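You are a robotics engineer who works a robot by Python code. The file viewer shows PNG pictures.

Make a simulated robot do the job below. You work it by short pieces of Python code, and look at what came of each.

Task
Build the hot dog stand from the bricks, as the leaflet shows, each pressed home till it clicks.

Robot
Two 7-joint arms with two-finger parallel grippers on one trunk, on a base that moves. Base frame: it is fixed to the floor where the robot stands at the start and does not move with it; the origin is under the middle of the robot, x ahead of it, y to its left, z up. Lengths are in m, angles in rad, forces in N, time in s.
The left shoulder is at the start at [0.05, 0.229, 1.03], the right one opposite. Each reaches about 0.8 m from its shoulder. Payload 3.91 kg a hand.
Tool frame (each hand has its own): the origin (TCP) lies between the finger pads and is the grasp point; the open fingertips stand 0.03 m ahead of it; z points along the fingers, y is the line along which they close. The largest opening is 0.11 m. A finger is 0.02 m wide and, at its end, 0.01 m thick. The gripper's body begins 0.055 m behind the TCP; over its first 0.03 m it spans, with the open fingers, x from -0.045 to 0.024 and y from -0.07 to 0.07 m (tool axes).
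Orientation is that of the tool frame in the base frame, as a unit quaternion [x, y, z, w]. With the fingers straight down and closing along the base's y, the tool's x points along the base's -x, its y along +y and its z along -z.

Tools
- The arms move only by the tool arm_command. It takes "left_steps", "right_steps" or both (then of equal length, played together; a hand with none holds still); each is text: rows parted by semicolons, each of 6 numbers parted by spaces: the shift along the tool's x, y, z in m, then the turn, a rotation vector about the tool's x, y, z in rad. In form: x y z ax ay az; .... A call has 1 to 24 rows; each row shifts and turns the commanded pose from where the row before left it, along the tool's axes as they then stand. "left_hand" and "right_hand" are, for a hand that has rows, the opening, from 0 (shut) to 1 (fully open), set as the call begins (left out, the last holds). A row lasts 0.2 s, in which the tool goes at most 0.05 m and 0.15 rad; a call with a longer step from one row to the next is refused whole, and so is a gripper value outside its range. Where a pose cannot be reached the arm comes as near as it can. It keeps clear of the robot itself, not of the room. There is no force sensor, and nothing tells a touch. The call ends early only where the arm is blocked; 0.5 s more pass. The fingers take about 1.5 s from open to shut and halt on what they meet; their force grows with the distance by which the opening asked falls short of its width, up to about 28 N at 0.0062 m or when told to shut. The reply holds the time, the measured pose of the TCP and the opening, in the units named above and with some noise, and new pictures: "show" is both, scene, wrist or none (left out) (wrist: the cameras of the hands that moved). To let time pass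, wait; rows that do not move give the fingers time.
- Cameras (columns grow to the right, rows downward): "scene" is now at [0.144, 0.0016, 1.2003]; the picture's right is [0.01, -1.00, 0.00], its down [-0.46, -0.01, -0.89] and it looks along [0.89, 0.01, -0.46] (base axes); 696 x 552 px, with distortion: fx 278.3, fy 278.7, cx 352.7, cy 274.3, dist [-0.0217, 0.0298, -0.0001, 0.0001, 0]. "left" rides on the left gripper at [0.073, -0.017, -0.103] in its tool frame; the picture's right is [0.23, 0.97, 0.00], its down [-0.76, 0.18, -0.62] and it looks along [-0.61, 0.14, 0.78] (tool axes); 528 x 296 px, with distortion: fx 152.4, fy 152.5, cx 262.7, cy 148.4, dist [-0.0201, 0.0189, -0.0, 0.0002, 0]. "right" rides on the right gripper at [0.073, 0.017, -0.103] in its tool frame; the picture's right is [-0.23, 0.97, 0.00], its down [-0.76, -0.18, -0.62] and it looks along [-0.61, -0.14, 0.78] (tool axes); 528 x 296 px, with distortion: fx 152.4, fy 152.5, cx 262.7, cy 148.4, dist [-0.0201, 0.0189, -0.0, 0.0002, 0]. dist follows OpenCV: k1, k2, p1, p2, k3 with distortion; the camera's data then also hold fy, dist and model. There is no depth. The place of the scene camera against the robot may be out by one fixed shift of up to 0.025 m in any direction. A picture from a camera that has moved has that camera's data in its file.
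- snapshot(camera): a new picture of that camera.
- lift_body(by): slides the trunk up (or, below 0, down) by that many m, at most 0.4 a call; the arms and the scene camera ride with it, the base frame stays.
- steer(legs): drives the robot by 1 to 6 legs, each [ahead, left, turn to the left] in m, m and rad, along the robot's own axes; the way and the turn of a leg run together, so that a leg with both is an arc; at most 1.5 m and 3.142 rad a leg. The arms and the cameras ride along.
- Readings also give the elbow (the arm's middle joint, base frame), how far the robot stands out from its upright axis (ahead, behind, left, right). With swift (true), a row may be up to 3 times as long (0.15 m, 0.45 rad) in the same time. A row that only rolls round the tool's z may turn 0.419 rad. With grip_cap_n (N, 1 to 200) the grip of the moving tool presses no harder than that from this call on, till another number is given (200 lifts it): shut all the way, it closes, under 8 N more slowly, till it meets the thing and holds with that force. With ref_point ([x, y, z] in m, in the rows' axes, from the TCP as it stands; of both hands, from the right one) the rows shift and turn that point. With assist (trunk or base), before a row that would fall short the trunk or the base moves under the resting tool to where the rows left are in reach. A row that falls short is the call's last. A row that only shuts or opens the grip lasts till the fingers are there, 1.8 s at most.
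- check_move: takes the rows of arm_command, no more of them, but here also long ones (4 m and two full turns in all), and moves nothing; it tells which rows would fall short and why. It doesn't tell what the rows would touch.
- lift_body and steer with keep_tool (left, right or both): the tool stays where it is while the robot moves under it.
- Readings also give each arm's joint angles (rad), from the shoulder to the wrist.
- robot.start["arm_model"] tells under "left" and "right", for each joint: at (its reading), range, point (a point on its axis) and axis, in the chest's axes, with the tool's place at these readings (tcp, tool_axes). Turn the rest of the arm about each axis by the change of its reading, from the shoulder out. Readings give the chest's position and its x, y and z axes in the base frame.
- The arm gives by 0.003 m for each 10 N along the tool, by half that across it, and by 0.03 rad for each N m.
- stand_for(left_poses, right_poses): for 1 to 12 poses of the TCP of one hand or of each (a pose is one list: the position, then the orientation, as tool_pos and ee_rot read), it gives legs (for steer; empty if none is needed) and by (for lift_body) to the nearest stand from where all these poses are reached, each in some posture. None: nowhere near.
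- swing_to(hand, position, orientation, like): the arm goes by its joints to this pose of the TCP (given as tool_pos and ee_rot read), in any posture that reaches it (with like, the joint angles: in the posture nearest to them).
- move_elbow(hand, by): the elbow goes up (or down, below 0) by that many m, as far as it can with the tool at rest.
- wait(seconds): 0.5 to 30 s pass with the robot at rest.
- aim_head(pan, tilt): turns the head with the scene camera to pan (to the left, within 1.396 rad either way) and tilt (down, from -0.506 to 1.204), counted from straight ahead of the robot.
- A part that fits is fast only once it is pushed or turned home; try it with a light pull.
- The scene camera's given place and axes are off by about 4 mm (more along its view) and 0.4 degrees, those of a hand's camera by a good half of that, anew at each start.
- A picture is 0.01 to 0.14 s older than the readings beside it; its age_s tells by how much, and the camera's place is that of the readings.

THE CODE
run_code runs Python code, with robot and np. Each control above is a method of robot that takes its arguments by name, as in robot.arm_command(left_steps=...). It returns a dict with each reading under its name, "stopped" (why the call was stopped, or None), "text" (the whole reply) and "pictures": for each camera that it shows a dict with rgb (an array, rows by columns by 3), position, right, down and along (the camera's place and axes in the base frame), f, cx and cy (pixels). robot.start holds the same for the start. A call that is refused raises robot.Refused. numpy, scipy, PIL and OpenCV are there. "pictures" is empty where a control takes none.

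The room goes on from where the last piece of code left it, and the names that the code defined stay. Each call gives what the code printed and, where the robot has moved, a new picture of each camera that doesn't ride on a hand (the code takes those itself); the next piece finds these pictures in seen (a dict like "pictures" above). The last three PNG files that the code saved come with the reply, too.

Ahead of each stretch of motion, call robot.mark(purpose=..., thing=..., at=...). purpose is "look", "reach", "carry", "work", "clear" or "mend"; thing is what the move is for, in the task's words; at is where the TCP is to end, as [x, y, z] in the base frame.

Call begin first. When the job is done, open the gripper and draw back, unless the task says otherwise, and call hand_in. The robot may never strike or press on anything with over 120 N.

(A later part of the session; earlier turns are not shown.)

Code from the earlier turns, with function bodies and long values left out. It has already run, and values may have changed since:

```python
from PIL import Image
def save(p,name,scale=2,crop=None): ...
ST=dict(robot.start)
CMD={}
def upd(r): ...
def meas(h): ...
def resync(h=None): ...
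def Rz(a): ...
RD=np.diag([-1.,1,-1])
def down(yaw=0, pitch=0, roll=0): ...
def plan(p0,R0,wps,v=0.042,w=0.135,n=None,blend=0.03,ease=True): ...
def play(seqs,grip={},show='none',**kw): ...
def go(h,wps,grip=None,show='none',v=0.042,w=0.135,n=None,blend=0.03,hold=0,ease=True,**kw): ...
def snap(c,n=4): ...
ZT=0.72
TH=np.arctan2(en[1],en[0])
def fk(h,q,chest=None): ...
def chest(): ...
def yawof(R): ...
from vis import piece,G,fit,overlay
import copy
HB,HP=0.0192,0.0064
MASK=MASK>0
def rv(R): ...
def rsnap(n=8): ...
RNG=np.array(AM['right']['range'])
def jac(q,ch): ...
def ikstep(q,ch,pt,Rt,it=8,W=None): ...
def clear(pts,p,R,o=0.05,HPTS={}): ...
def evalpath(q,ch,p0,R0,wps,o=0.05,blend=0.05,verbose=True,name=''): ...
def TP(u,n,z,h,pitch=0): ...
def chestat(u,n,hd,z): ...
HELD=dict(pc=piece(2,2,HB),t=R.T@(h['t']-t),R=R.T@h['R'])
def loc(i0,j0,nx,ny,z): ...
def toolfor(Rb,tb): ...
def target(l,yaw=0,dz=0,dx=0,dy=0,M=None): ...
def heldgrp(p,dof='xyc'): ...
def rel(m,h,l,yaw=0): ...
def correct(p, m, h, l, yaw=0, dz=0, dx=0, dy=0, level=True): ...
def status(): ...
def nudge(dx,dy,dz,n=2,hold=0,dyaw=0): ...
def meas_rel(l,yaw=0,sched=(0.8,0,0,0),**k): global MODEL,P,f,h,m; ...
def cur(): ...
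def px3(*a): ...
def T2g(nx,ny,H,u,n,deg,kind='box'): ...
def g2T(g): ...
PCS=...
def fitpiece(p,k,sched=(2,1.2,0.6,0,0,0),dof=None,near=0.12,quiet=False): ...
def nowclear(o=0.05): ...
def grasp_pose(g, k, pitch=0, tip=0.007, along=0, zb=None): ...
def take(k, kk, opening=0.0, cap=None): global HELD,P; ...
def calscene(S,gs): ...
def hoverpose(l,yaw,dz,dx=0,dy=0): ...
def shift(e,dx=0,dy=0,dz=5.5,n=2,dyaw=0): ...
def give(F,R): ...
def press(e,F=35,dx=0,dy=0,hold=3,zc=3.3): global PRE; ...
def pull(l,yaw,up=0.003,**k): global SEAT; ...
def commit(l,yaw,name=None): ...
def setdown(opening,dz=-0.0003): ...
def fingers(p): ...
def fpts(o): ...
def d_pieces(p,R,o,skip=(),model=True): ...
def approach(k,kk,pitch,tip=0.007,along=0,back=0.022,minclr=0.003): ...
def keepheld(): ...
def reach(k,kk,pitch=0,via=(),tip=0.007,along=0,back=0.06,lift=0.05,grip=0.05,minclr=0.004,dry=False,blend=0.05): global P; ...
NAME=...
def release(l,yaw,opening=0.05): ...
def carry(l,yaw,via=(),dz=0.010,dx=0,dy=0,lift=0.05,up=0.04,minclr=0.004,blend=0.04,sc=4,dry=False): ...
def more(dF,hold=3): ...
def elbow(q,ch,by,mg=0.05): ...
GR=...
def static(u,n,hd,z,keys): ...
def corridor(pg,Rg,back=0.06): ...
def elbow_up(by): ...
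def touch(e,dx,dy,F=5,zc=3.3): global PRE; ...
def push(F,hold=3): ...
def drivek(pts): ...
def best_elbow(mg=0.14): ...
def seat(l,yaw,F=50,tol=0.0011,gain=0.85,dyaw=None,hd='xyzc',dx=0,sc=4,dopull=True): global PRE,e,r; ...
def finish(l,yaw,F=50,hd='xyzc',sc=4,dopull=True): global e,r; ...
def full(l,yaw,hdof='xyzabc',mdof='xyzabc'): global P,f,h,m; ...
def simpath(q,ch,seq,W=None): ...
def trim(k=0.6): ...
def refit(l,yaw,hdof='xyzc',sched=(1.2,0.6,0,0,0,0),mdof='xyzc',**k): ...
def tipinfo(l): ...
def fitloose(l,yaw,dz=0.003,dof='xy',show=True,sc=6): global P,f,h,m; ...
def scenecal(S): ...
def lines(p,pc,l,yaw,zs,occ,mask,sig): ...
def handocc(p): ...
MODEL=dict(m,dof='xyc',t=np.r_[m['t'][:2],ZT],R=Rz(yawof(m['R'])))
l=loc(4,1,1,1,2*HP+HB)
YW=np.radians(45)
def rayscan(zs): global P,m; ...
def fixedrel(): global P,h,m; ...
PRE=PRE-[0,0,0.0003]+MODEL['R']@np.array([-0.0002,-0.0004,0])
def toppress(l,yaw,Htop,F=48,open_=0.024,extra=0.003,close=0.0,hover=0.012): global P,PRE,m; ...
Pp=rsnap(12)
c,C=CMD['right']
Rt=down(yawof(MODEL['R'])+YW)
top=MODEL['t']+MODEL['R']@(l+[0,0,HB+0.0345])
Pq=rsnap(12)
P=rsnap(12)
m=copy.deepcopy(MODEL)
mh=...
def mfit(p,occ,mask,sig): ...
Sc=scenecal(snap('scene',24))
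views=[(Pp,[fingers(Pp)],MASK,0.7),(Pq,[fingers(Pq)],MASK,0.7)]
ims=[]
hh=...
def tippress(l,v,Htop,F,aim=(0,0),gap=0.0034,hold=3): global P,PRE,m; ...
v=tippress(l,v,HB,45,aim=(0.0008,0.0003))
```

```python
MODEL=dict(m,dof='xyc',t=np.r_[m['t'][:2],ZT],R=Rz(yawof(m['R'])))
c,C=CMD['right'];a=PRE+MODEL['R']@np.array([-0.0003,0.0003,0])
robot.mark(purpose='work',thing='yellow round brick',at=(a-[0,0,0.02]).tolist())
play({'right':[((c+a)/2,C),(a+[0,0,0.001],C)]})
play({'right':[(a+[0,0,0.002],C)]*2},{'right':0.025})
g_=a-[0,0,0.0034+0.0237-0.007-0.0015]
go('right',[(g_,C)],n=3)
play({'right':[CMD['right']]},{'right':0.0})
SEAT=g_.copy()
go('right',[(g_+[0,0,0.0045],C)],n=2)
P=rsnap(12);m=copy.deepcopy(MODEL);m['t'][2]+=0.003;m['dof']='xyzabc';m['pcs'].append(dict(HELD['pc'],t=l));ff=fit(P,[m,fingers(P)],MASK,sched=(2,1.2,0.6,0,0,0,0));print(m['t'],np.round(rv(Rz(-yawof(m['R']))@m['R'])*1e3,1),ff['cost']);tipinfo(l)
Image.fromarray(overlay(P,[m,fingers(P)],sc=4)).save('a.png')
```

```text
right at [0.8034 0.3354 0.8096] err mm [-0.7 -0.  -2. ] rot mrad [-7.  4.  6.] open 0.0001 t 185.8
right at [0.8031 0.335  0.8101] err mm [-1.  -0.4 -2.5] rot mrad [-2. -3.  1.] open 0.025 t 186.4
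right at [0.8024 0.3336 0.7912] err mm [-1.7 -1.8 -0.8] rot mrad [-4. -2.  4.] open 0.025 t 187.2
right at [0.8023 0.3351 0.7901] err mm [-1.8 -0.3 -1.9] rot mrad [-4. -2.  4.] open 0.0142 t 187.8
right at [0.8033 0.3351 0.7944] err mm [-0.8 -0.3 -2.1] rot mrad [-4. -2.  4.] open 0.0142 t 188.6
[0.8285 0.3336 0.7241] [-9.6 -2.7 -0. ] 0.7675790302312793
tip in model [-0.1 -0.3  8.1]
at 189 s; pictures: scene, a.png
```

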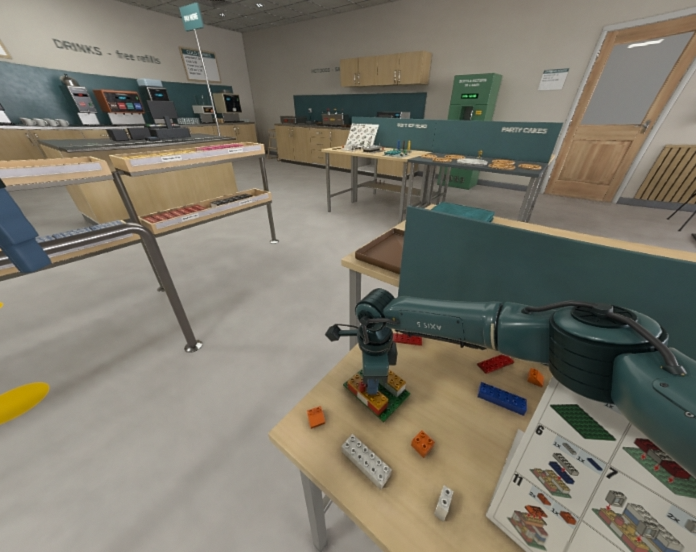

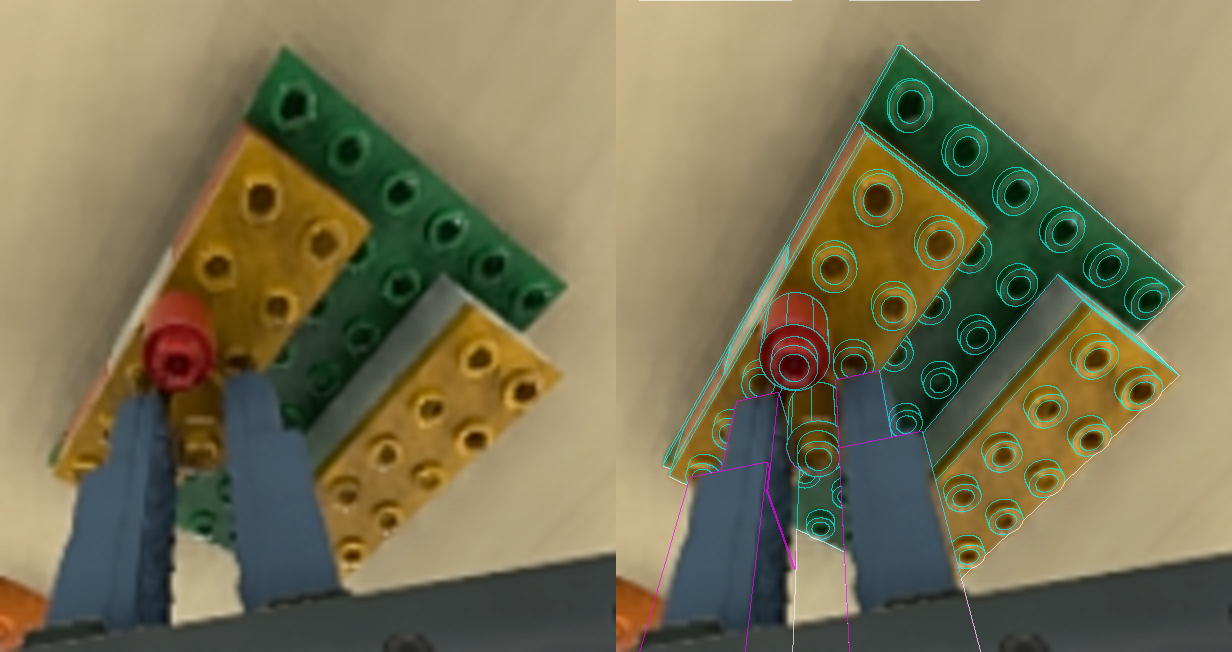

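```python
MODEL['t'][:2]=m['t'][:2]
release(l,YW,0.025)
c,C=CMD['right']
def trypick(q,ch,p0,R0_,k,kk,pt,place,tip=0.007,along=0,via=()):
    pg,Rg=grasp_pose(PCS[k],kk,pt,tip,along);hv=pg-Rg[:,2]*0.06
    q,i=evalpath(q,ch,p0,R0_,[(p0+[0,0,0.05],R0_)]+list(via)+[(hv,Rg),(pg,Rg)],name=' %s %d h%d'%(k,pt,np.degrees(yawof(Rg@RD)-TH)),blend=0.02)
    B=TP(*place,pt);q,i=evalpath(q,ch,pg,Rg,[(hv,Rg),(B[0]+[0,0,0.05],B[1]),B],name='    place',blend=0.03)
    return q,B
for st in[(0.42,-0.2585,37,1.14),(0.33,-0.262,37,1.14),(0.24,-0.281,60,1.14)]:
    print('---',st);ch=chestat(*st);q=ST['right_joint angles'];c0=chest()
    for s in np.linspace(0,1,6):
        chs=chestat(*(np.array([0.42,-0.2585,37,1.14])*(1-s)+np.array(st)*s));q=ikstep(q,chs,c,C)[0]
    for pt in(0,10): q1,B=trypick(q,ch,c,C,'blue',0,pt,(0.135,0.245,0.789,-99))
    q1,B=trypick(q1,ch,*B,'whiteA',0,0,(0.135,0.245,0.808,-99))
    q1,B=trypick(q1,ch,*B,'win1',0,0,(0.16,0.175,0.80,-99),tip=0.02)
```

```text
right at [0.8035 0.3349 0.7901] err mm [-0.6 -0.5 -1.6] rot mrad [-4. -2.  4.] open 0.0142 t 189.6
right at [0.8036 0.3346 0.7889] err mm [-0.5 -0.8 -2.8] rot mrad [-4. -2.  4.] open 0.0258 t 190.2
--- (0.42, -0.2585, 37, 1.14)
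 blue 0 h-81 err 0 0 clr(armL,armP,handL,handP) [-15. 125.   9. 118.] lim j2 0.56 q [ 1.31  0.77 -1.78  1.19 -1.6   1.13 -0.63] dq 0.06
    place err 0 0 clr(armL,armP,handL,handP) [-10. 125.  10. 118.] lim j2 0.55 q [ 1.35  0.15 -1.75  0.88 -1.61  1.27 -0.01] dq 0.06
 blue 10 h-81 err 0 0 clr(armL,armP,handL,handP) [-19. 131.  22. 120.] lim j2 0.56 q [ 1.34  0.66 -1.85  1.11 -1.65  1.26 -0.57] dq 0.04
    place err 0 0 clr(armL,armP,handL,handP) [-12. 131.  23. 120.] lim j2 0.37 q [ 1.34 -0.04 -1.78  0.55 -1.55  1.44 -0.16] dq 0.09
 whiteA 0 h-95 err 0 0 clr(armL,armP,handL,handP) [ 28. 241. 165. 235.] lim j2 0.38 q [ 1.32  0.26 -1.89  1.6  -1.84  1.21  0.59] dq 0.17
    place err 0 0 clr(armL,armP,handL,handP) [ 30. 246. 168. 238.] lim j2 0.57 q [ 1.39  0.17 -1.75  0.92 -1.59  1.3   0.  ] dq 0.11
 win1 0 h-86 err 0 0 clr(armL,armP,handL,handP) [ 19. 246.  47. 238.] lim j4 0.37 q [ 1.35  0.7  -1.96  2.06 -2.    1.2   0.5 ] dq 0.13
    place err 0 0 clr(armL,armP,handL,handP) [ 24. 250.  49. 308.] lim j4 0.37 q [ 1.39  0.27 -1.79  1.31 -1.67  1.27  0.3 ] dq 0.10
--- (0.33, -0.262, 37, 1.14)
 blue 0 h-81 err 0 0 clr(armL,armP,handL,handP) [-14. 125.   9. 118.] lim j6 0.70 q [ 1.32  1.01 -1.84  1.34 -1.6   1.08 -0.72] dq 0.05
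    place err 0 0 clr(armL,armP,handL,handP) [-10. 125.  10. 118.] lim j6 0.71 q [ 1.38  0.48 -1.8   1.33 -1.66  1.22  0.12] dq 0.08
 blue 10 h-81 err 0 0 clr(armL,armP,handL,handP) [-16. 131.  22. 120.] lim j3 0.67 q [ 1.36  0.91 -1.9   1.31 -1.69  1.2  -0.61] dq 0.04
    place err 0 0 clr(armL,armP,handL,handP) [-13. 131.  23. 120.] lim j6 0.55 q [ 1.39  0.36 -1.82  1.16 -1.6   1.39  0.06] dq 0.07
 whiteA 0 h-95 err 0 0 clr(armL,armP,handL,handP) [ 16. 241. 165. 235.] lim j4 0.50 q [ 1.31  0.52 -1.93  1.92 -1.98  1.21  0.68] dq 0.11
    place err 0 0 clr(armL,armP,handL,handP) [ 20. 246. 168. 238.] lim j4 0.51 q [ 1.42  0.49 -1.79  1.36 -1.65  1.26  0.13] dq 0.08
 win1 0 h-86 err 0 0 clr(armL,armP,handL,handP) [ 34. 246.  47. 238.] lim j4 0.15 q [ 1.32  1.01 -2.03  2.27 -2.14  1.17  0.43] dq 0.10
    place err 0 0 clr(armL,armP,handL,handP) [ 37. 254.  49. 308.] lim j4 0.16 q [ 1.41  0.56 -1.83  1.66 -1.75  1.24  0.38] dq 0.08
--- (0.24, -0.281, 60, 1.14)
 blue 0 h-81 err 0 0 clr(armL,armP,handL,handP) [-12. 125.   9. 118.] lim j4 0.38 q [ 1.45  1.79 -2.14  1.53 -1.5   0.89 -0.97] dq 0.08
    place err 0 0 clr(armL,armP,handL,handP) [ -7. 125.  10. 118.] lim j3 0.47 q [ 1.4   1.39 -1.93  1.91 -1.79  1.09  0.21] dq 0.09
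 blue 10 h-81 err 0 0 clr(armL,armP,handL,handP) [-11. 131.  22. 120.] lim j4 0.38 q [ 1.4   1.72 -2.09  1.56 -1.69  1.   -0.76] dq 0.07
    place err 0 0 clr(armL,armP,handL,handP) [ -6. 131.  23. 120.] lim j3 0.51 q [ 1.41  1.29 -1.92  1.82 -1.71  1.27  0.2 ] dq 0.08
 whiteA 0 h-95 err 5 1 clr(armL,armP,handL,handP) [ 40. 234. 165. 235.] lim j4 0.02 q [ 1.21  1.33 -2.1   2.39 -2.34  1.09  0.85] dq 0.09
    place err 10 1 clr(armL,armP,handL,handP) [ 44. 239. 168. 238.] lim j4 0.02 q [ 1.47  1.42 -1.94  1.94 -1.77  1.14  0.2 ] dq 0.08
 win1 0 h-86 err 37 6 clr(armL,armP,handL,handP) [ 69. 245.  47. 238.] lim j4 0.03 q [ 1.37  2.03 -2.42  2.48 -2.45  0.94  0.13] dq 0.10
    place err 35 5 clr(armL,armP,handL,handP) [ 70. 249.  49. 308.] lim j4 0.02 q [ 1.55  1.46 -2.12  2.19 -1.93  1.11  0.45] dq 0.09
at 190 s; pictures: scene
```

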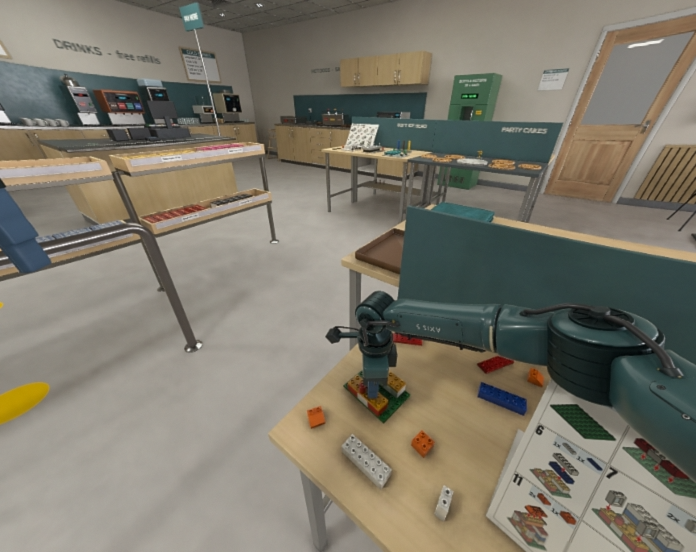

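```python
import inspect
names=['TP','down','go','play','meas','trim','status','nowclear','chk','cur','evalpath','elbow','best_elbow','elbow_up','chestat','static','trypick','drive','drivek','rsnap','snap','scenecal','fitpiece','overlay','grasp_pose','d_pieces','reach','approach','take','carry','hoverpose','refit','seat','finish','push','more','shift','keepheld','pull','release','commit','full','tipinfo','tippress','loc']
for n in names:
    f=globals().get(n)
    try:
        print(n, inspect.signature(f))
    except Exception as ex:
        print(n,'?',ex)
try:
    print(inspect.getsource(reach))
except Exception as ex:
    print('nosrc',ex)
status()
print(CMD)
print(MODEL.keys())
```

```text
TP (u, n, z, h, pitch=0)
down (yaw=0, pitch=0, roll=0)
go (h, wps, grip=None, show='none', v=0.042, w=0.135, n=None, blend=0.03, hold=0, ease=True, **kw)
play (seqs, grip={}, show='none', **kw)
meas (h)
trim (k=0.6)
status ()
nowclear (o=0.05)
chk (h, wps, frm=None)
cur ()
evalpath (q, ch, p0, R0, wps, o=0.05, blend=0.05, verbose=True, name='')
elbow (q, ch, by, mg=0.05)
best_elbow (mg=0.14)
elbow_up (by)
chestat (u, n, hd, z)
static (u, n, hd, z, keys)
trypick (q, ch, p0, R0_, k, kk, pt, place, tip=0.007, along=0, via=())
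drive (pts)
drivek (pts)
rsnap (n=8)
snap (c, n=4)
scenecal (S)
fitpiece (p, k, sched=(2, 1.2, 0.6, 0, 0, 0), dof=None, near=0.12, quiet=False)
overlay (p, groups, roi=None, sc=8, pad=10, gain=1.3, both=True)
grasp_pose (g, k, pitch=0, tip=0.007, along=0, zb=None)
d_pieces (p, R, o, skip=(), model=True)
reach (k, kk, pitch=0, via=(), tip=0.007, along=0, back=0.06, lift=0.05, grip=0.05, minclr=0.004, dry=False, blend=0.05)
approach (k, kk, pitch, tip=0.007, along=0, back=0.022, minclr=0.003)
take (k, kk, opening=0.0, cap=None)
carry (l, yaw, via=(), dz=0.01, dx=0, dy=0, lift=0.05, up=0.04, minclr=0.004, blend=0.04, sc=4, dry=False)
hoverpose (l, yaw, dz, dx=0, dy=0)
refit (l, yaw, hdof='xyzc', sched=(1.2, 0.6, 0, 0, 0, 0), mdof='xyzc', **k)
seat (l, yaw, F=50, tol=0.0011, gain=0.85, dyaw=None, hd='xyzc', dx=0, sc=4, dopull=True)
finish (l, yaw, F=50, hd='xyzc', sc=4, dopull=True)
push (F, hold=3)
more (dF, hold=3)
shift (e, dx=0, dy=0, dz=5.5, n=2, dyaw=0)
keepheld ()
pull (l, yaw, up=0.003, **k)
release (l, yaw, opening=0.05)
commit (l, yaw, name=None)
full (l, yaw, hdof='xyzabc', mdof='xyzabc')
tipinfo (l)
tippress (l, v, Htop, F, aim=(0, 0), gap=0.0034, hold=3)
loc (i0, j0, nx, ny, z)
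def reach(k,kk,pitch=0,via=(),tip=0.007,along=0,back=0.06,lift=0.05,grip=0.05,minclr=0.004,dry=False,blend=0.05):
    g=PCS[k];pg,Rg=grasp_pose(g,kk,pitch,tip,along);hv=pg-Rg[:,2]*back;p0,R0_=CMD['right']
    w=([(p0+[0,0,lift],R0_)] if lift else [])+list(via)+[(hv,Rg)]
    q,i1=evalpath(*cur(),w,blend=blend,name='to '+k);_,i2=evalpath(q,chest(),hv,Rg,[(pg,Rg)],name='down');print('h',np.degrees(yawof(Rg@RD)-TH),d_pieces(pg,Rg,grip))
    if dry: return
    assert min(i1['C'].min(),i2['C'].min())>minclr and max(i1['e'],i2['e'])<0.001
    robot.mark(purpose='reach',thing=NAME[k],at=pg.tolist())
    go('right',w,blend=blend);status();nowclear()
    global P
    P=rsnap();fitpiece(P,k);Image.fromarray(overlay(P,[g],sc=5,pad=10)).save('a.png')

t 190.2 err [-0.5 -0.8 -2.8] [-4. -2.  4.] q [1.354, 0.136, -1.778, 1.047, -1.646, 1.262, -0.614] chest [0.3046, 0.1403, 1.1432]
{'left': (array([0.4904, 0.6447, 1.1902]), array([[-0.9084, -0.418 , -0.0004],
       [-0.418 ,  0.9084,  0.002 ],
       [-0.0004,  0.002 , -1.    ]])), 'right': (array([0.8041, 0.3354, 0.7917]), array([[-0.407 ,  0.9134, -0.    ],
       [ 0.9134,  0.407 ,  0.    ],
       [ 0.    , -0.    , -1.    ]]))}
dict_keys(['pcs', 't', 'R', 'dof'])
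at 190 s; pictures: none, as the robot has not moved
```

```python
print(RNG);print(GR)
S=snap('scene');Image.fromarray(S['rgb']).resize((1392,1104),Image.LANCZOS).save('s.png')
```

```text
[[-1.1519  2.9671]
 [-0.4014  2.5656]
 [-2.5656  2.5656]
 [ 0.0349  2.5133]
 [-2.8623  2.8623]
 [-2.0071  2.0071]
 [-3.002   3.002 ]]
{'yp1': (0, 0, 0.0006, 0), 'yp2': (0, 8, 0.0006, -0.012), 'yp3': (0, 0, 0.0006, 0), 'brown': (0, 0, 0.0006, 0), 'o26': (2, 0, 0.007, 0), 'blue': (0, 0, 0.007, 0), 'whiteA': (0, 0, 0.007, 0), 'slope2': (0, 0, 0.007, 0), 'rround': (0, 0, 0.007, 0), 'yround': (0, 20, 0.007, 0)}
at 190 s; pictures: s.png
```

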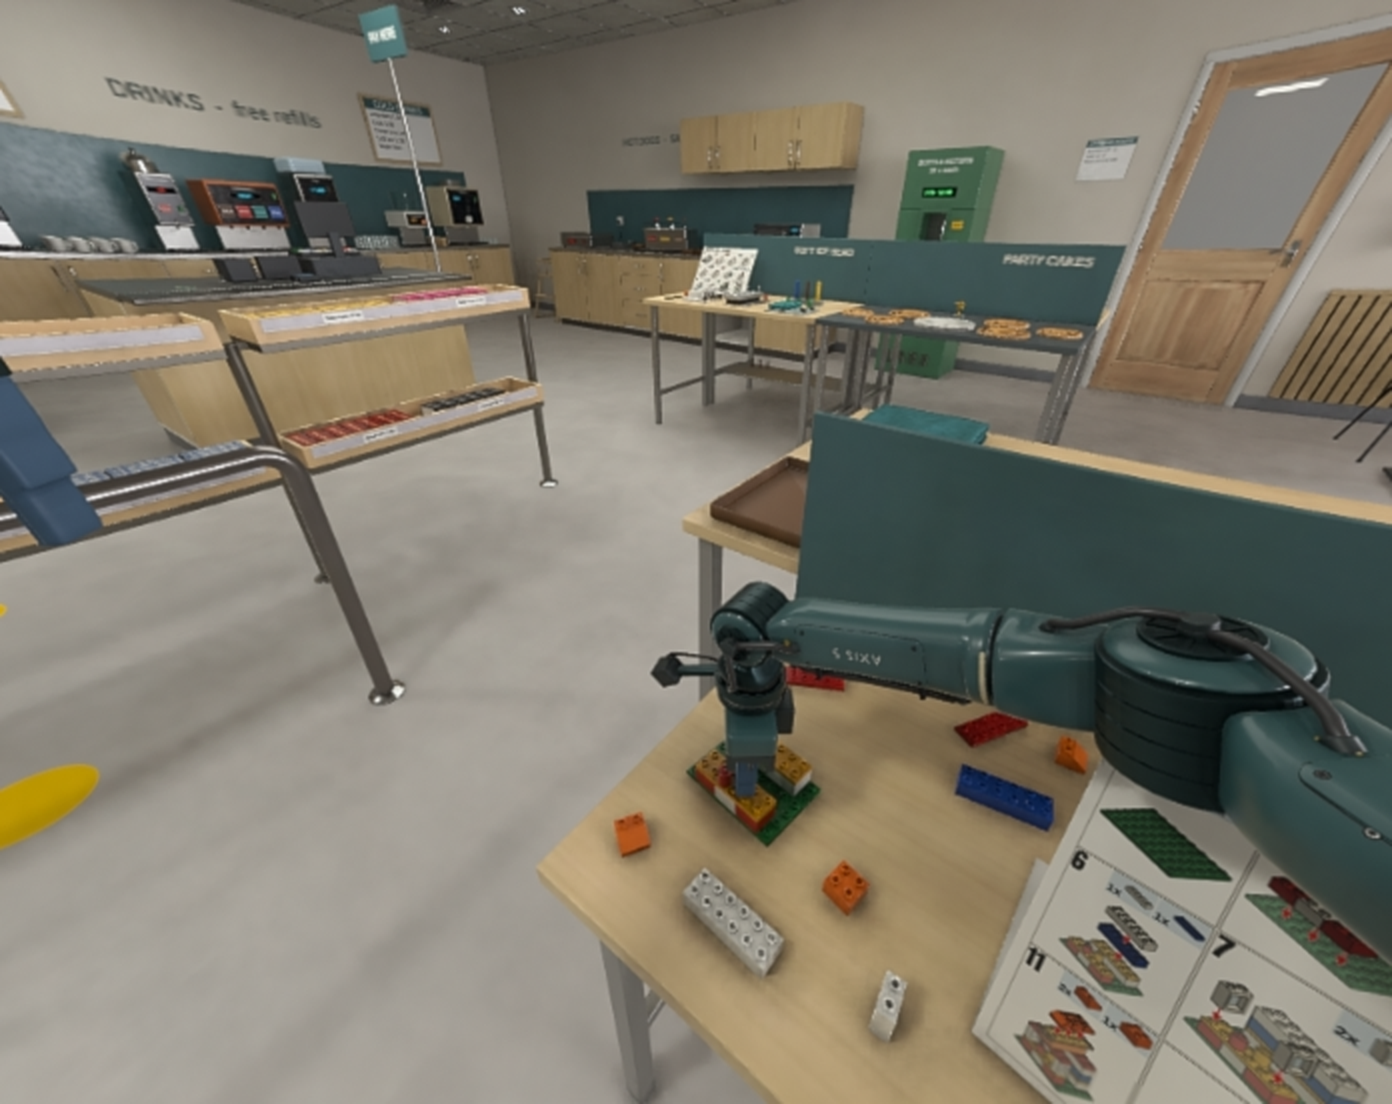

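```python
def simbase(q,ch0,ch1,p,R,n=12):
    y0,y1=yawof(ch0[1]),yawof(ch1[1]);cm=9
    for s in np.linspace(0,1,n+1)[1:]:
        ch=(ch0[0]+(ch1[0]-ch0[0])*s,Rz(y0+(y1-y0)*s));q,e,a,pts=simpath(q,ch,[(p,R)])[0];cm=min(cm,clear(pts,p,R)[0])
    return q,e,cm
def cyc(q,ch,p0,R0_,k,kk,pt,l,YW,tip=0.007,along=0,via=(),via2=(),lift=0.05,verbose=False,zup=0.04):
    g=PCS[k];pg,Rg=grasp_pose(g,kk,pt,tip,along);hv=pg-Rg[:,2]*0.06
    q1,i1=evalpath(q,ch,p0,R0_,([(p0+[0,0,lift],R0_)] if lift else [])+list(via)+[(hv,Rg)],verbose=verbose,name='to '+k)
    q2,i2=evalpath(q1,ch,hv,Rg,[(pg,Rg)],verbose=verbose,name=' down')
    Rb,tb=target(l,YW);Rh=Rb@(Rg.T@g['R']).T;ph=tb-Rh@(Rg.T@(g['t']-pg))
    q3,i3=evalpath(q2,ch,pg,Rg,[(pg-Rg[:,2]*0.05,Rg)]+list(via2)+[(ph+[0,0,zup+0.01],Rh),(ph,Rh)],blend=0.04,verbose=verbose,name=' carry')
    C=np.min([i['C'] for i in(i1,i2,i3)],0);e=max(i['e'] for i in(i1,i2,i3));mg=np.min([i['mg'] for i in(i1,i2,i3)],0)
    s='%s k%d p%d: err %.0f clr %s j%d %.2f q4end %.2f q3 %.2f'%(k,kk,pt,e*1e3,np.round(C*1e3).astype(int).tolist(),mg.argmin()+1,mg.min(),q3[3],q3[2])
    return q3,(ph,Rh),s,C,e
q0,ch0,p0,R0_=cur()
Lb=loc(1,4,6,2,2*HP+HB)
for z in (1.14,1.2,1.25):
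    ch=chestat(0.42,-0.2585,37,z);q,e_,cm=simbase(q0,ch0,ch,p0+[0,0,0.0],R0_)
    for el in (0,0.06,0.15):
        qe=elbow(q,ch,el,0.14) if el else q
        for pt in (10,22):
            print(z,el,np.round(qe[:3],2),cyc(qe,ch,p0,R0_,'blue',0,pt,Lb,0)[2])
```

```text
1.14 0 [ 1.36  0.15 -1.77] blue k0 p10: err 0 clr [-19, 131, 22, 120] j2 0.26 q4end 0.34 q3 -1.77
1.14 0 [ 1.36  0.15 -1.77] blue k0 p22: err 46 clr [-30, 138, 29, 123] j4 0.05 q4end 0.38 q3 -1.83
1.14 0.06 [ 1.59  0.05 -2.23] blue k0 p10: err 0 clr [-10, 131, 22, 120] j2 0.25 q4end 0.34 q3 -2.00
1.14 0.06 [ 1.59  0.05 -2.23] blue k0 p22: err 43 clr [-16, 138, 29, 123] j4 0.05 q4end 0.38 q3 -1.36
1.14 0.15 [ 1.67 -0.03 -2.42] blue k0 p10: err 0 clr [-9, 131, 22, 120] j3 0.18 q4end 0.34 q3 -2.02
1.14 0.15 [ 1.67 -0.03 -2.42] blue k0 p22: err 43 clr [-13, 137, 29, 123] j4 0.05 q4end 0.38 q3 -1.44
1.2 0 [ 1.25  0.08 -1.8 ] blue k0 p10: err 15 clr [-16, 131, 22, 120] j4 0.17 q4end 0.21 q3 -1.94
1.2 0 [ 1.25  0.08 -1.8 ] blue k0 p22: err 69 clr [-16, 138, 29, 123] j4 0.04 q4end 0.38 q3 -1.81
1.2 0.06 [ 1.48 -0.05 -2.38] blue k0 p10: err 15 clr [-9, 131, 22, 120] j4 0.17 q4end 0.21 q3 -2.10
1.2 0.06 [ 1.48 -0.05 -2.38] blue k0 p22: err 64 clr [-4, 137, 29, 123] j4 0.04 q4end 0.38 q3 -1.52
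1.2 0.15 [ 1.5  -0.07 -2.43] blue k0 p10: err 15 clr [-9, 131, 22, 120] j3 0.17 q4end 0.21 q3 -2.10
1.2 0.15 [ 1.5  -0.07 -2.43] blue k0 p22: err 64 clr [-4, 137, 29, 123] j4 0.04 q4end 0.38 q3 -1.51
1.25 0 [ 1.15 -0.01 -1.81] blue k0 p10: err 38 clr [-18, 131, 22, 120] j4 0.04 q4end 0.37 q3 -1.57
1.25 0 [ 1.15 -0.01 -1.81] blue k0 p22: err 113 clr [1, 138, 29, 123] j4 0.07 q4end 0.27 q3 -1.64
1.25 0.06 [ 1.33 -0.12 -2.42] blue k0 p10: err 38 clr [-11, 131, 22, 120] j4 0.04 q4end 0.37 q3 -1.89
1.25 0.06 [ 1.33 -0.12 -2.42] blue k0 p22: err 110 clr [4, 138, 29, 123] j4 0.07 q4end 0.26 q3 -1.41
1.25 0.15 [ 1.33 -0.12 -2.42] blue k0 p10: err 38 clr [-11, 131, 22, 120] j4 0.04 q4end 0.37 q3 -1.89
1.25 0.15 [ 1.33 -0.12 -2.42] blue k0 p22: err 110 clr [4, 138, 29, 123] j4 0.07 q4end 0.26 q3 -1.41
at 190 s; pictures: none, as the robot has not moved
```

```python
import time
t0=time.time()
def stat(ch,pg,Rg,q3=-1.9,q=None):
    # posture with the elbow where the arm tends to leave it
    best=None
    for q7 in((-2,0.5) if q is None else (q[6],)):
        qq_,e,a,pts=ikstep([1.3,0.6,-1.9,1.2,-1.6,1.0,q7] if q is None else q,ch,pg,Rg,it=40)
        if best is None or e+a<best[1]: best=(qq_,e+a)
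    q=best[0]
    if best[1]>0.002: return None,None
    for i in range(30):
        if abs(q[2]-q3)<0.02: break
        nv=np.linalg.svd(jac(q,ch)[2])[2][-1]
        if abs(nv[2])<0.1: break
        qn,e,a,pts=ikstep(q+nv*np.clip((q3-q[2])/nv[2],-0.15,0.15),ch,pg,Rg)
        if e>0.001: break
        q=qn
    pts=fk('right',q,ch)[2];return q,clear(pts,pg,Rg)
tg={'blue10':grasp_pose(PCS['blue'],0,10),'blue20':grasp_pose(PCS['blue'],0,20),'whiteA':grasp_pose(PCS['whiteA'],0,0),'win1':grasp_pose(PCS['win1'],0,0,0.02),'win2':grasp_pose(PCS['win2'],0,15,0.02),'rp1':grasp_pose(PCS['rp1'],0,0,0.0003),'rp2':grasp_pose(PCS['rp2'],0,10,0.0003)}
for u,n,hd in[(0.33,-0.262,37),(0.24,-0.262,37),(0.16,-0.28,37),(0.24,-0.281,60),(0.30,-0.281,60)]:
    for z in(1.14,1.22,1.3):
        ch=chestat(u,n,hd,z);s=''
        for k,(pg,Rg) in tg.items():
            q,C=stat(ch,pg,Rg)
            s+=' %s:%s'%(k,'--' if q is None else '%d/%.2f'%(C[0]*1e3,np.minimum(q-RNG[:,0],RNG[:,1]-q).min()))
        print(u,n,hd,z,s)
print(time.time()-t0)
```

```text
0.33 -0.262 37 1.14  blue10:-16/0.67 blue20:-22/0.65 whiteA:11/0.59 win1:-- win2:-- rp1:-- rp2:-8/0.67
0.33 -0.262 37 1.22  blue10:-11/0.67 blue20:-4/0.67 whiteA:45/0.68 win1:61/0.46 win2:-- rp1:-- rp2:--
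0.33 -0.262 37 1.3  blue10:-2/0.64 blue20:17/0.48 whiteA:92/0.66 win1:88/0.47 win2:-- rp1:-- rp2:--
0.24 -0.262 37 1.14  blue10:-22/0.67 blue20:-17/0.66 whiteA:-- win1:-- win2:-- rp1:95/0.31 rp2:-2/0.66
0.24 -0.262 37 1.22  blue10:-7/0.66 blue20:5/0.66 whiteA:46/0.56 win1:88/0.34 win2:-- rp1:-- rp2:19/0.49
0.24 -0.262 37 1.3  blue10:6/0.67 blue20:26/0.67 whiteA:92/0.50 win1:88/0.35 win2:-- rp1:-- rp2:--
0.16 -0.28 37 1.14  blue10:-20/0.67 blue20:-6/0.67 whiteA:-- win1:-- win2:117/0.41 rp1:95/0.64 rp2:7/0.67
0.16 -0.28 37 1.22  blue10:0/0.67 blue20:20/0.65 whiteA:83/0.44 win1:88/0.37 win2:-- rp1:-- rp2:47/0.22
0.16 -0.28 37 1.3  blue10:19/0.67 blue20:42/0.65 whiteA:121/0.42 win1:88/0.33 win2:-- rp1:-- rp2:--
0.24 -0.281 60 1.14  blue10:-6/0.67 blue20:6/0.66 whiteA:-- win1:-- win2:76/0.67 rp1:69/0.67 rp2:23/0.67
0.24 -0.281 60 1.22  blue10:19/0.67 blue20:32/0.67 whiteA:72/0.36 win1:88/0.07 win2:129/0.56 rp1:121/0.67 rp2:51/0.67
0.24 -0.281 60 1.3  blue10:32/0.67 blue20:50/0.67 whiteA:115/0.30 win1:-- win2:-- rp1:-- rp2:--
0.3 -0.281 60 1.14  blue10:-9/0.67 blue20:-3/0.67 whiteA:-- win1:-- win2:70/0.64 rp1:61/0.67 rp2:19/0.66
0.3 -0.281 60 1.22  blue10:11/0.67 blue20:22/0.67 whiteA:58/0.47 win1:-- win2:-- rp1:122/0.29 rp2:41/0.67
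0.3 -0.281 60 1.3  blue10:25/0.67 blue20:39/0.67 whiteA:102/0.45 win1:88/0.15 win2:-- rp1:-- rp2:--
2.5782172679901123
at 190 s; pictures: none, as the robot has not moved
```

```python
def placepose(k,kk,pt,l,YW,tip=0.007):
    g=PCS[k];pg,Rg=grasp_pose(g,kk,pt,tip);Rb,tb=target(l,YW);Rh=Rb@(Rg.T@g['R']).T;return tb-Rh@(Rg.T@(g['t']-pg)),Rh
tg={'blue10':grasp_pose(PCS['blue'],0,10),'whiteA':grasp_pose(PCS['whiteA'],0,0),'win1':grasp_pose(PCS['win1'],0,0,0.02),'win1k1':grasp_pose(PCS['win1'],1,0,0.02),'win2k0':grasp_pose(PCS['win2'],0,15,0.02),'win2k-1':grasp_pose(PCS['win2'],-1,0,0.02),'rp1':grasp_pose(PCS['rp1'],0,0,0.0003),'rp2':grasp_pose(PCS['rp2'],0,10,0.0003),'Pb':placepose('blue',0,10,Lb,0),'Prp':placepose('rp1',0,0,loc(1,0,6,2,2*HP+3*HB),0,0.0003)}
for u,n,hd in[(0.24,-0.281,60),(0.24,-0.281,52),(0.24,-0.275,45),(0.20,-0.285,52),(0.18,-0.285,45),(0.27,-0.281,55)]:
    for z in(1.2,1.23,1.26):
        ch=chestat(u,n,hd,z);s=''
        for k,(pg,Rg) in tg.items():
            q,C=stat(ch,pg,Rg)
            s+=' %s:%s'%(k,'--' if q is None else '%d/%.2f'%(C[0]*1e3,np.minimum(q-RNG[:,0],RNG[:,1]-q).min()))
        print(u,n,hd,z,s)
print(PCS['win1']['pcs'],PCS['win2']['pcs'])
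```

```text
0.24 -0.281 60 1.2  blue10:13/0.65 whiteA:-- win1:88/0.21 win1k1:-- win2k0:116/0.66 win2k-1:-- rp1:108/0.67 rp2:46/0.67 Pb:101/0.67 Prp:104/0.51
0.24 -0.281 60 1.23  blue10:21/0.66 whiteA:78/0.36 win1:-- win1k1:-- win2k0:136/0.49 win2k-1:-- rp1:128/0.64 rp2:53/0.67 Pb:121/0.67 Prp:123/0.58
0.24 -0.281 60 1.26  blue10:27/0.67 whiteA:94/0.33 win1:-- win1k1:-- win2k0:-- win2k-1:-- rp1:150/0.40 rp2:58/0.60 Pb:139/0.67 Prp:142/0.66
0.24 -0.281 52 1.2  blue10:1/0.67 whiteA:50/0.37 win1:-- win1k1:-- win2k0:126/0.31 win2k-1:-- rp1:108/0.54 rp2:31/0.67 Pb:91/0.67 Prp:95/0.61
0.24 -0.281 52 1.23  blue10:8/0.67 whiteA:66/0.46 win1:-- win1k1:-- win2k0:-- win2k-1:-- rp1:141/0.23 rp2:40/0.66 Pb:108/0.67 Prp:111/0.67
0.24 -0.281 52 1.26  blue10:15/0.66 whiteA:80/0.43 win1:-- win1k1:88/0.21 win2k0:-- win2k-1:-- rp1:-- rp2:47/0.44 Pb:127/0.65 Prp:128/0.67
0.24 -0.275 45 1.2  blue10:-6/0.67 whiteA:43/0.43 win1:-- win1k1:-- win2k0:-- win2k-1:-- rp1:-- rp2:22/0.67 Pb:84/0.67 Prp:89/0.67
0.24 -0.275 45 1.23  blue10:0/0.67 whiteA:58/0.52 win1:88/0.35 win1k1:88/0.35 win2k0:-- win2k-1:-- rp1:-- rp2:30/0.55 Pb:100/0.67 Prp:105/0.66
0.24 -0.275 45 1.26  blue10:6/0.67 whiteA:74/0.48 win1:88/0.31 win1k1:88/0.31 win2k0:-- win2k-1:-- rp1:-- rp2:42/0.16 Pb:117/0.67 Prp:121/0.65
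0.2 -0.285 52 1.2  blue10:5/0.67 whiteA:-- win1:-- win1k1:-- win2k0:125/0.54 win2k-1:-- rp1:114/0.67 rp2:38/0.67 Pb:98/0.67 Prp:102/0.54
0.2 -0.285 52 1.23  blue10:13/0.67 whiteA:80/0.38 win1:88/0.18 win1k1:88/0.18 win2k0:155/0.25 win2k-1:-- rp1:137/0.51 rp2:47/0.63 Pb:116/0.67 Prp:119/0.60
0.2 -0.285 52 1.26  blue10:20/0.67 whiteA:94/0.35 win1:88/0.13 win1k1:-- win2k0:-- win2k-1:-- rp1:-- rp2:55/0.38 Pb:134/0.67 Prp:136/0.67
0.18 -0.285 45 1.2  blue10:0/0.67 whiteA:69/0.34 win1:-- win1k1:-- win2k0:150/0.23 win2k-1:-- rp1:123/0.52 rp2:33/0.65 Pb:95/0.67 Prp:100/0.59
0.18 -0.285 45 1.23  blue10:7/0.66 whiteA:82/0.43 win1:88/0.31 win1k1:88/0.31 win2k0:-- win2k-1:-- rp1:169/0.11 rp2:45/0.45 Pb:112/0.67 Prp:116/0.65
0.18 -0.285 45 1.26  blue10:14/0.67 whiteA:96/0.40 win1:88/0.26 win1k1:88/0.26 win2k0:-- win2k-1:-- rp1:-- rp2:-- Pb:129/0.67 Prp:132/0.67
0.27 -0.281 55 1.2  blue10:2/0.67 whiteA:47/0.39 win1:-- win1k1:-- win2k0:135/0.12 win2k-1:-- rp1:106/0.48 rp2:32/0.67 Pb:90/0.67 Prp:95/0.65
0.27 -0.281 55 1.23  blue10:9/0.67 whiteA:62/0.49 win1:-- win1k1:-- win2k0:-- win2k-1:-- rp1:-- rp2:39/0.68 Pb:107/0.67 Prp:113/0.65
0.27 -0.281 55 1.26  blue10:15/0.65 whiteA:78/0.46 win1:88/0.22 win1k1:88/0.21 win2k0:-- win2k-1:-- rp1:-- rp2:45/0.49 Pb:124/0.67 Prp:127/0.67
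[{'nx': 1, 'ny': 2, 'H': 0.0384, 'kind': 'window', 't': array([0., 0., 0.]), 'R': array([[1., 0., 0.],
       [0., 1., 0.],
       [0., 0., 1.]]), 'name': ''}] [{'nx': 1, 'ny': 2, 'H': 0.0384, 'kind': 'window', 't': array([0., 0., 0.]), 'R': array([[1., 0., 0.],
       [0., 1., 0.],
       [0., 0., 1.]]), 'name': ''}]
at 190 s; pictures: none, as the robot has not moved
```

```python
LS={'blue':(loc(1,4,6,2,2*HP+HB),0),'whiteA':(loc(1,4,6,2,2*HP+2*HB),0),'win1':(loc(6,0,1,2,2*HP+HB),0),'win2':(loc(1,0,1,2,2*HP+HB),0),'rp1':(loc(1,0,6,2,2*HP+3*HB),0),'rp2':(loc(1,4,6,2,2*HP+3*HB),0)}
for z in(1.22,1.24):
    q0,ch0,p0,R0_=cur();dz=z-ch0[0][2];ch1=(ch0[0]+[0,0,dz],ch0[1]);p1=p0+[0,0,dz]
    cha=chestat(0.355,-0.281,37.6,z);chb=chestat(0.24,-0.279,60,z)
    q,e_,cm=simbase(q0,ch1,cha,p1,R0_);print(np.round(q,2),e_,cm)
    q,e_,cm=simbase(q,cha,chb,p1,R0_);print(np.round(q,2),e_,cm)
    B=(p1,R0_);lift=0
    for k,kk,pt,tip in[('blue',0,12,0.007),('whiteA',0,0,0.007),('win1',0,0,0.02),('win2',0,15,0.02),('rp1',0,0,0.0003),('rp2',0,10,0.0003)]:
        q,B,s,C,e_=cyc(q,chb,*B,k,kk,pt,*LS[k],tip=tip,lift=lift);lift=0.05;print(z,s,np.round(q,2))
```

```text
[ 1.38  0.39 -1.8   1.32 -1.68  1.24 -0.57] 6.441830503088601e-05 0.11107275255184118
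[ 1.38  1.35 -1.94  2.06 -1.89  1.11 -0.36] 3.1702989171556878e-06 0.11317121211384179
1.22 blue k0 p12: err 0 clr [23, 132, 24, 120] j3 0.43 q4end 1.59 q3 -1.95 [ 1.24  1.1  -1.95  1.59 -1.72  1.12  0.2 ]
1.22 whiteA k0 p0: err 0 clr [83, 237, 165, 231] j4 0.18 q4end 1.77 q3 -1.94 [ 1.25  1.27 -1.94  1.77 -1.84  0.94  0.24]
1.22 win1 k0 p0: err 0 clr [89, 244, 47, 236] j5 0.06 q4end 2.01 q3 -1.88 [ 1.1   1.33 -1.88  2.01 -2.07  0.96  0.5 ]
1.22 win2 k0 p15: err 0 clr [116, 59, 187, 30] j4 0.43 q4end 1.62 q3 -1.82 [ 1.19  0.95 -1.82  1.62 -1.74  1.28  0.36]
1.22 rp1 k0 p0: err 0 clr [107, 82, 227, 73] j4 0.49 q4end 1.96 q3 -1.83 [ 1.16  1.25 -1.83  1.96 -1.98  1.04  0.48]
1.22 rp2 k0 p10: err 0 clr [53, 52, 99, 35] j4 0.47 q4end 1.69 q3 -1.86 [ 1.25  1.19 -1.86  1.69 -1.75  1.18  0.2 ]
[ 1.38  0.39 -1.8   1.32 -1.68  1.24 -0.57] 6.441830503088601e-05 0.12894788922187134
[ 1.38  1.35 -1.94  2.06 -1.89  1.11 -0.36] 3.1702989171556878e-06 0.13211259139867376
1.24 blue k0 p12: err 0 clr [29, 132, 24, 120] j3 0.43 q4end 1.54 q3 -1.96 [ 1.21  1.07 -1.96  1.54 -1.72  1.07  0.19]
1.24 whiteA k0 p0: err 0 clr [94, 237, 165, 231] j4 0.23 q4end 1.72 q3 -1.95 [ 1.22  1.23 -1.95  1.72 -1.84  0.89  0.24]
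1.24 win1 k0 p0: err 0 clr [89, 244, 47, 236] j5 0.02 q4end 1.96 q3 -1.68 [ 0.88  1.3  -1.68  1.96 -2.11  0.96  0.48]
1.24 win2 k0 p15: err 0 clr [117, 59, 187, 30] j4 0.44 q4end 1.57 q3 -1.62 [ 1.02  0.94 -1.62  1.57 -1.83  1.33  0.33]
1.24 rp1 k0 p0: err 0 clr [110, 82, 227, 73] j4 0.53 q4end 1.91 q3 -1.62 [ 0.94  1.23 -1.62  1.91 -2.03  1.05  0.45]
1.24 rp2 k0 p10: err 0 clr [51, 52, 99, 35] j4 0.51 q4end 1.65 q3 -1.65 [ 1.04  1.17 -1.65  1.65 -1.81  1.2   0.19]
at 190 s; pictures: none, as the robot has not moved
```

```python
p0=meas('right')[0]
robot.mark(purpose='clear',thing=NAME['yround'],at=(p0+[0,0,0.083]).tolist())
r_=upd(robot.lift_body(by=0.083));resync();print(r_['stopped']);status()
robot.mark(purpose='reach',thing=NAME['blue'],at=grasp_pose(PCS['blue'],0,12)[0].tolist())
r_=drivek([(0.355,-0.281,37.6),(0.24,-0.279,60)]);print(r_['stopped'])
reach('blue',0,12,lift=0,dry=True)
```

```text
None
t 191.8 err [0. 0. 0.] [0. 0. 0.] q [1.37, 0.131, -1.808, 1.049, -1.618, 1.248, -0.613] chest [0.3038, 0.1404, 1.2245]
base [ 0.2408 -0.2801] 1.2276 60.045842955036704 hand [0.1268 0.1905] 0.8728 -53.742711611592775 t 197.2
t 197.2 err [0. 0. 0.] [0. 0. 0.] q [1.372, 1.342, -1.941, 2.058, -1.901, 1.105, -0.353] chest [0.3191, 0.3221, 1.2276]
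clear now (armL,armP,handL,handP) [143. 260. 220. 294.]
None
to blue err 0 0 clr(armL,armP,handL,handP) [ 51. 134.  37. 122.] lim j4 0.47 q [ 1.26  1.61 -2.06  1.51 -1.68  0.93 -0.68] dq 0.06
down err 0 0 clr(armL,armP,handL,handP) [ 26. 132.  24. 120.] lim j3 0.43 q [ 1.11  1.45 -2.14  1.34 -1.55  0.71 -0.71] dq 0.06
h -81.4152727219623 {'blue': 9.3}
at 197 s; pictures: scene
```

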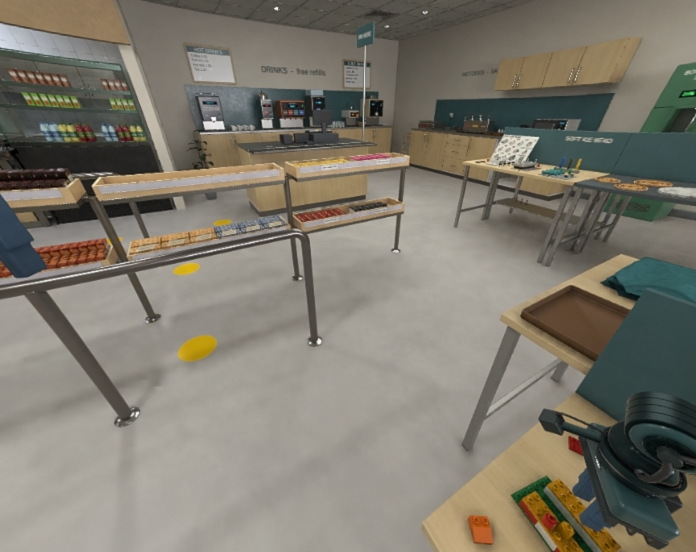

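```python
def reach(k,kk,pitch=0,via=(),tip=0.007,along=0,back=0.06,lift=0.05,grip=0.05,minclr=0.004,dry=False,blend=0.05,setgrip=False):
    global P
    g=PCS[k];pg,Rg=grasp_pose(g,kk,pitch,tip,along);hv=pg-Rg[:,2]*back;p0,R0_=CMD['right']
    w=([(p0+[0,0,lift],R0_)] if lift else [])+list(via)+[(hv,Rg)]
    q,i1=evalpath(*cur(),w,blend=blend,name='to '+k);_,i2=evalpath(q,chest(),hv,Rg,[(pg,Rg)],name='down');print('h',np.degrees(yawof(Rg@RD)-TH),d_pieces(pg,Rg,grip))
    o=ST['right_opening'];dd={}
    for s in plan(p0,R0_,w,v=0.01,blend=blend)[3:]:
        for n,v in d_pieces(*s,o).items(): dd[n]=min(dd.get(n,99),v)
    print('room on the way',dd)
    if dry: return
    assert min(i1['C'].min(),i2['C'].min())>minclr and max(i1['e'],i2['e'])<0.001
    robot.mark(purpose='reach',thing=NAME[k],at=pg.tolist())
    go('right',w,blend=blend,grip=grip if setgrip else None);status();nowclear()
    P=rsnap();fitpiece(P,k);Image.fromarray(overlay(P,[g],sc=5,pad=10)).save('a.png')
print(NAME)
reach('blue',0,12,lift=0,setgrip=True)
Image.fromarray(P['rgb']).resize((1056,592),Image.LANCZOS).save('b.png')
```

```text
{'whiteA': 'white 2x6 brick', 'whiteB': 'white 2x6 brick', 'blue': 'blue 2x6 brick', 'yp1': 'yellow 2x6 plate', 'yp2': 'yellow 2x6 plate', 'yp3': 'yellow 2x6 plate', 'rround': 'red round brick', 'yround': 'yellow round brick', 'win1': 'window', 'win2': 'window', 'rp1': 'red 2x6 plate', 'rp2': 'red 2x6 plate', 'o26': 'orange 2x6 brick', 'brown': 'brown 2x8 plate', 'slope1': 'orange slope', 'slope2': 'orange slope', 'o22': 'orange 2x2 brick', 'redB': 'red 2x2 brick'}
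to blue err 0 0 clr(armL,armP,handL,handP) [ 51. 134.  37. 122.] lim j4 0.47 q [ 1.26  1.61 -2.06  1.51 -1.68  0.93 -0.68] dq 0.06
down err 0 0 clr(armL,armP,handL,handP) [ 26. 132.  24. 120.] lim j3 0.43 q [ 1.11  1.45 -2.14  1.34 -1.55  0.71 -0.71] dq 0.06
h -81.4152727219623 {'blue': 9.3}
room on the way {}
right at [0.9249 0.0815 0.8175] err mm [-0.3 -0.3  0.4] rot mrad [10. -2.  0.] open 0.0507 t 199.5
t 199.5 err [-0.3 -0.3  0.4] [10. -2.  0.] q [1.161, 1.614, -1.972, 1.52, -1.677, 0.911, -0.679] chest [0.3194, 0.3221, 1.2276]
clear now (armL,armP,handL,handP) [ 49. 135.  36. 123.]
blue [0.3653 0.3664] 8.4 z 0.7200 cost 0.77 step 0.1
at 200 s; pictures: scene, a.png, b.png
```

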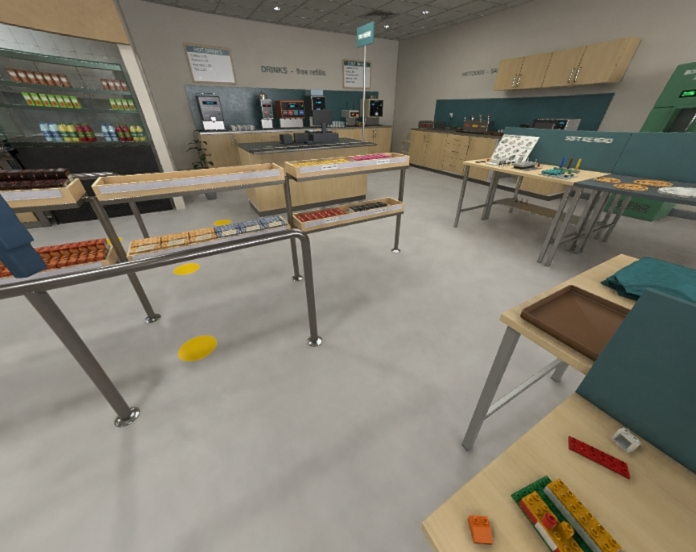

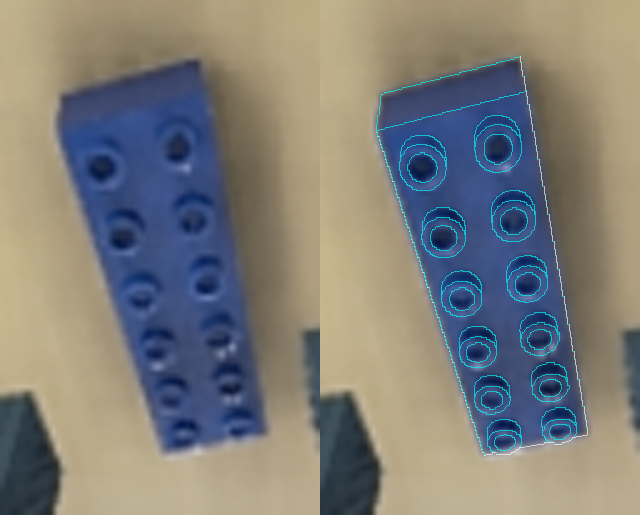

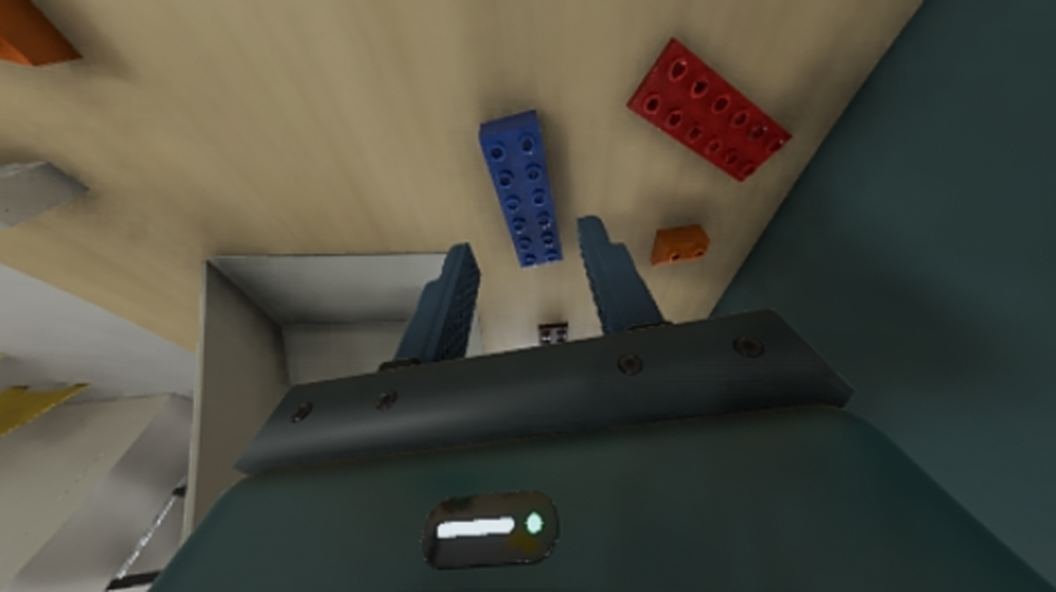

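```python
for k in('rp2','slope2'):
    print(k,g2T(PCS[k]));g_=copy.deepcopy(PCS[k]);fitpiece(P,k)
    if not np.isfinite(PCS[k]['t']).all() or np.linalg.norm(PCS[k]['t']-g_['t'])>0.008: PCS[k]=g_
Image.fromarray(overlay(P,[PCS['rp2'],PCS['slope2']],sc=5,pad=10)).save('b.png')
approach('blue',0,12);take('blue',0);nowclear()
l,YW=LS['blue'];carry(l,YW,dry=True)
```

```text
rp2 (array([0.3317, 0.4711]), 58.1)
rp2 [0.33   0.4724] 58.3 z 0.7200 cost 0.43 step 0.08
slope2 (array([0.4225, 0.4779]), 4.7)
slope2 [0.4201 0.4785] 4.4 z 0.7200 cost 0.48 step 0.02
 err 0 0 clr(armL,armP,handL,handP) [ 26. 131.  26. 120.] lim j3 0.50 q [ 1.05  1.46 -2.06  1.34 -1.56  0.72 -0.71] dq 0.07
finger room {'blue': 9.7}
right at [0.925  0.0722 0.759 ] err mm [-0.5  2.   0.6] rot mrad [ 2. -9.  5.] open 0.0507 t 200.8
blue [0.3648 0.3667] 8.5 z 0.7200 cost 0.97 step 0.07
in tool [ 1.5  0.6 39.5]
right at [0.9252 0.0724 0.7585] err mm [-0.3  2.2  0.1] rot mrad [-2. -5.  2.] open 0.0304 t 201.5
blue [0.3644 0.3661] 8.4 z 0.7200 cost 0.94 step 0.1
yaw vs hand mrad -0.3
in tool [ 1.85  0.12 38.98]
clear now (armL,armP,handL,handP) [ 26. 134.  28. 121.]
carry err 0 0 clr(armL,armP,handL,handP) [ 31. 131.  28. 120.] lim j3 0.40 q [ 1.28  1.1  -1.98  1.6  -1.71  1.12  0.2 ] dq 0.08
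h -99.20081812681707 room at seat {'M:whiteB': 9.6, 'M:yp1': 4.1}
at 202 s; pictures: scene, b.png, a.png
```

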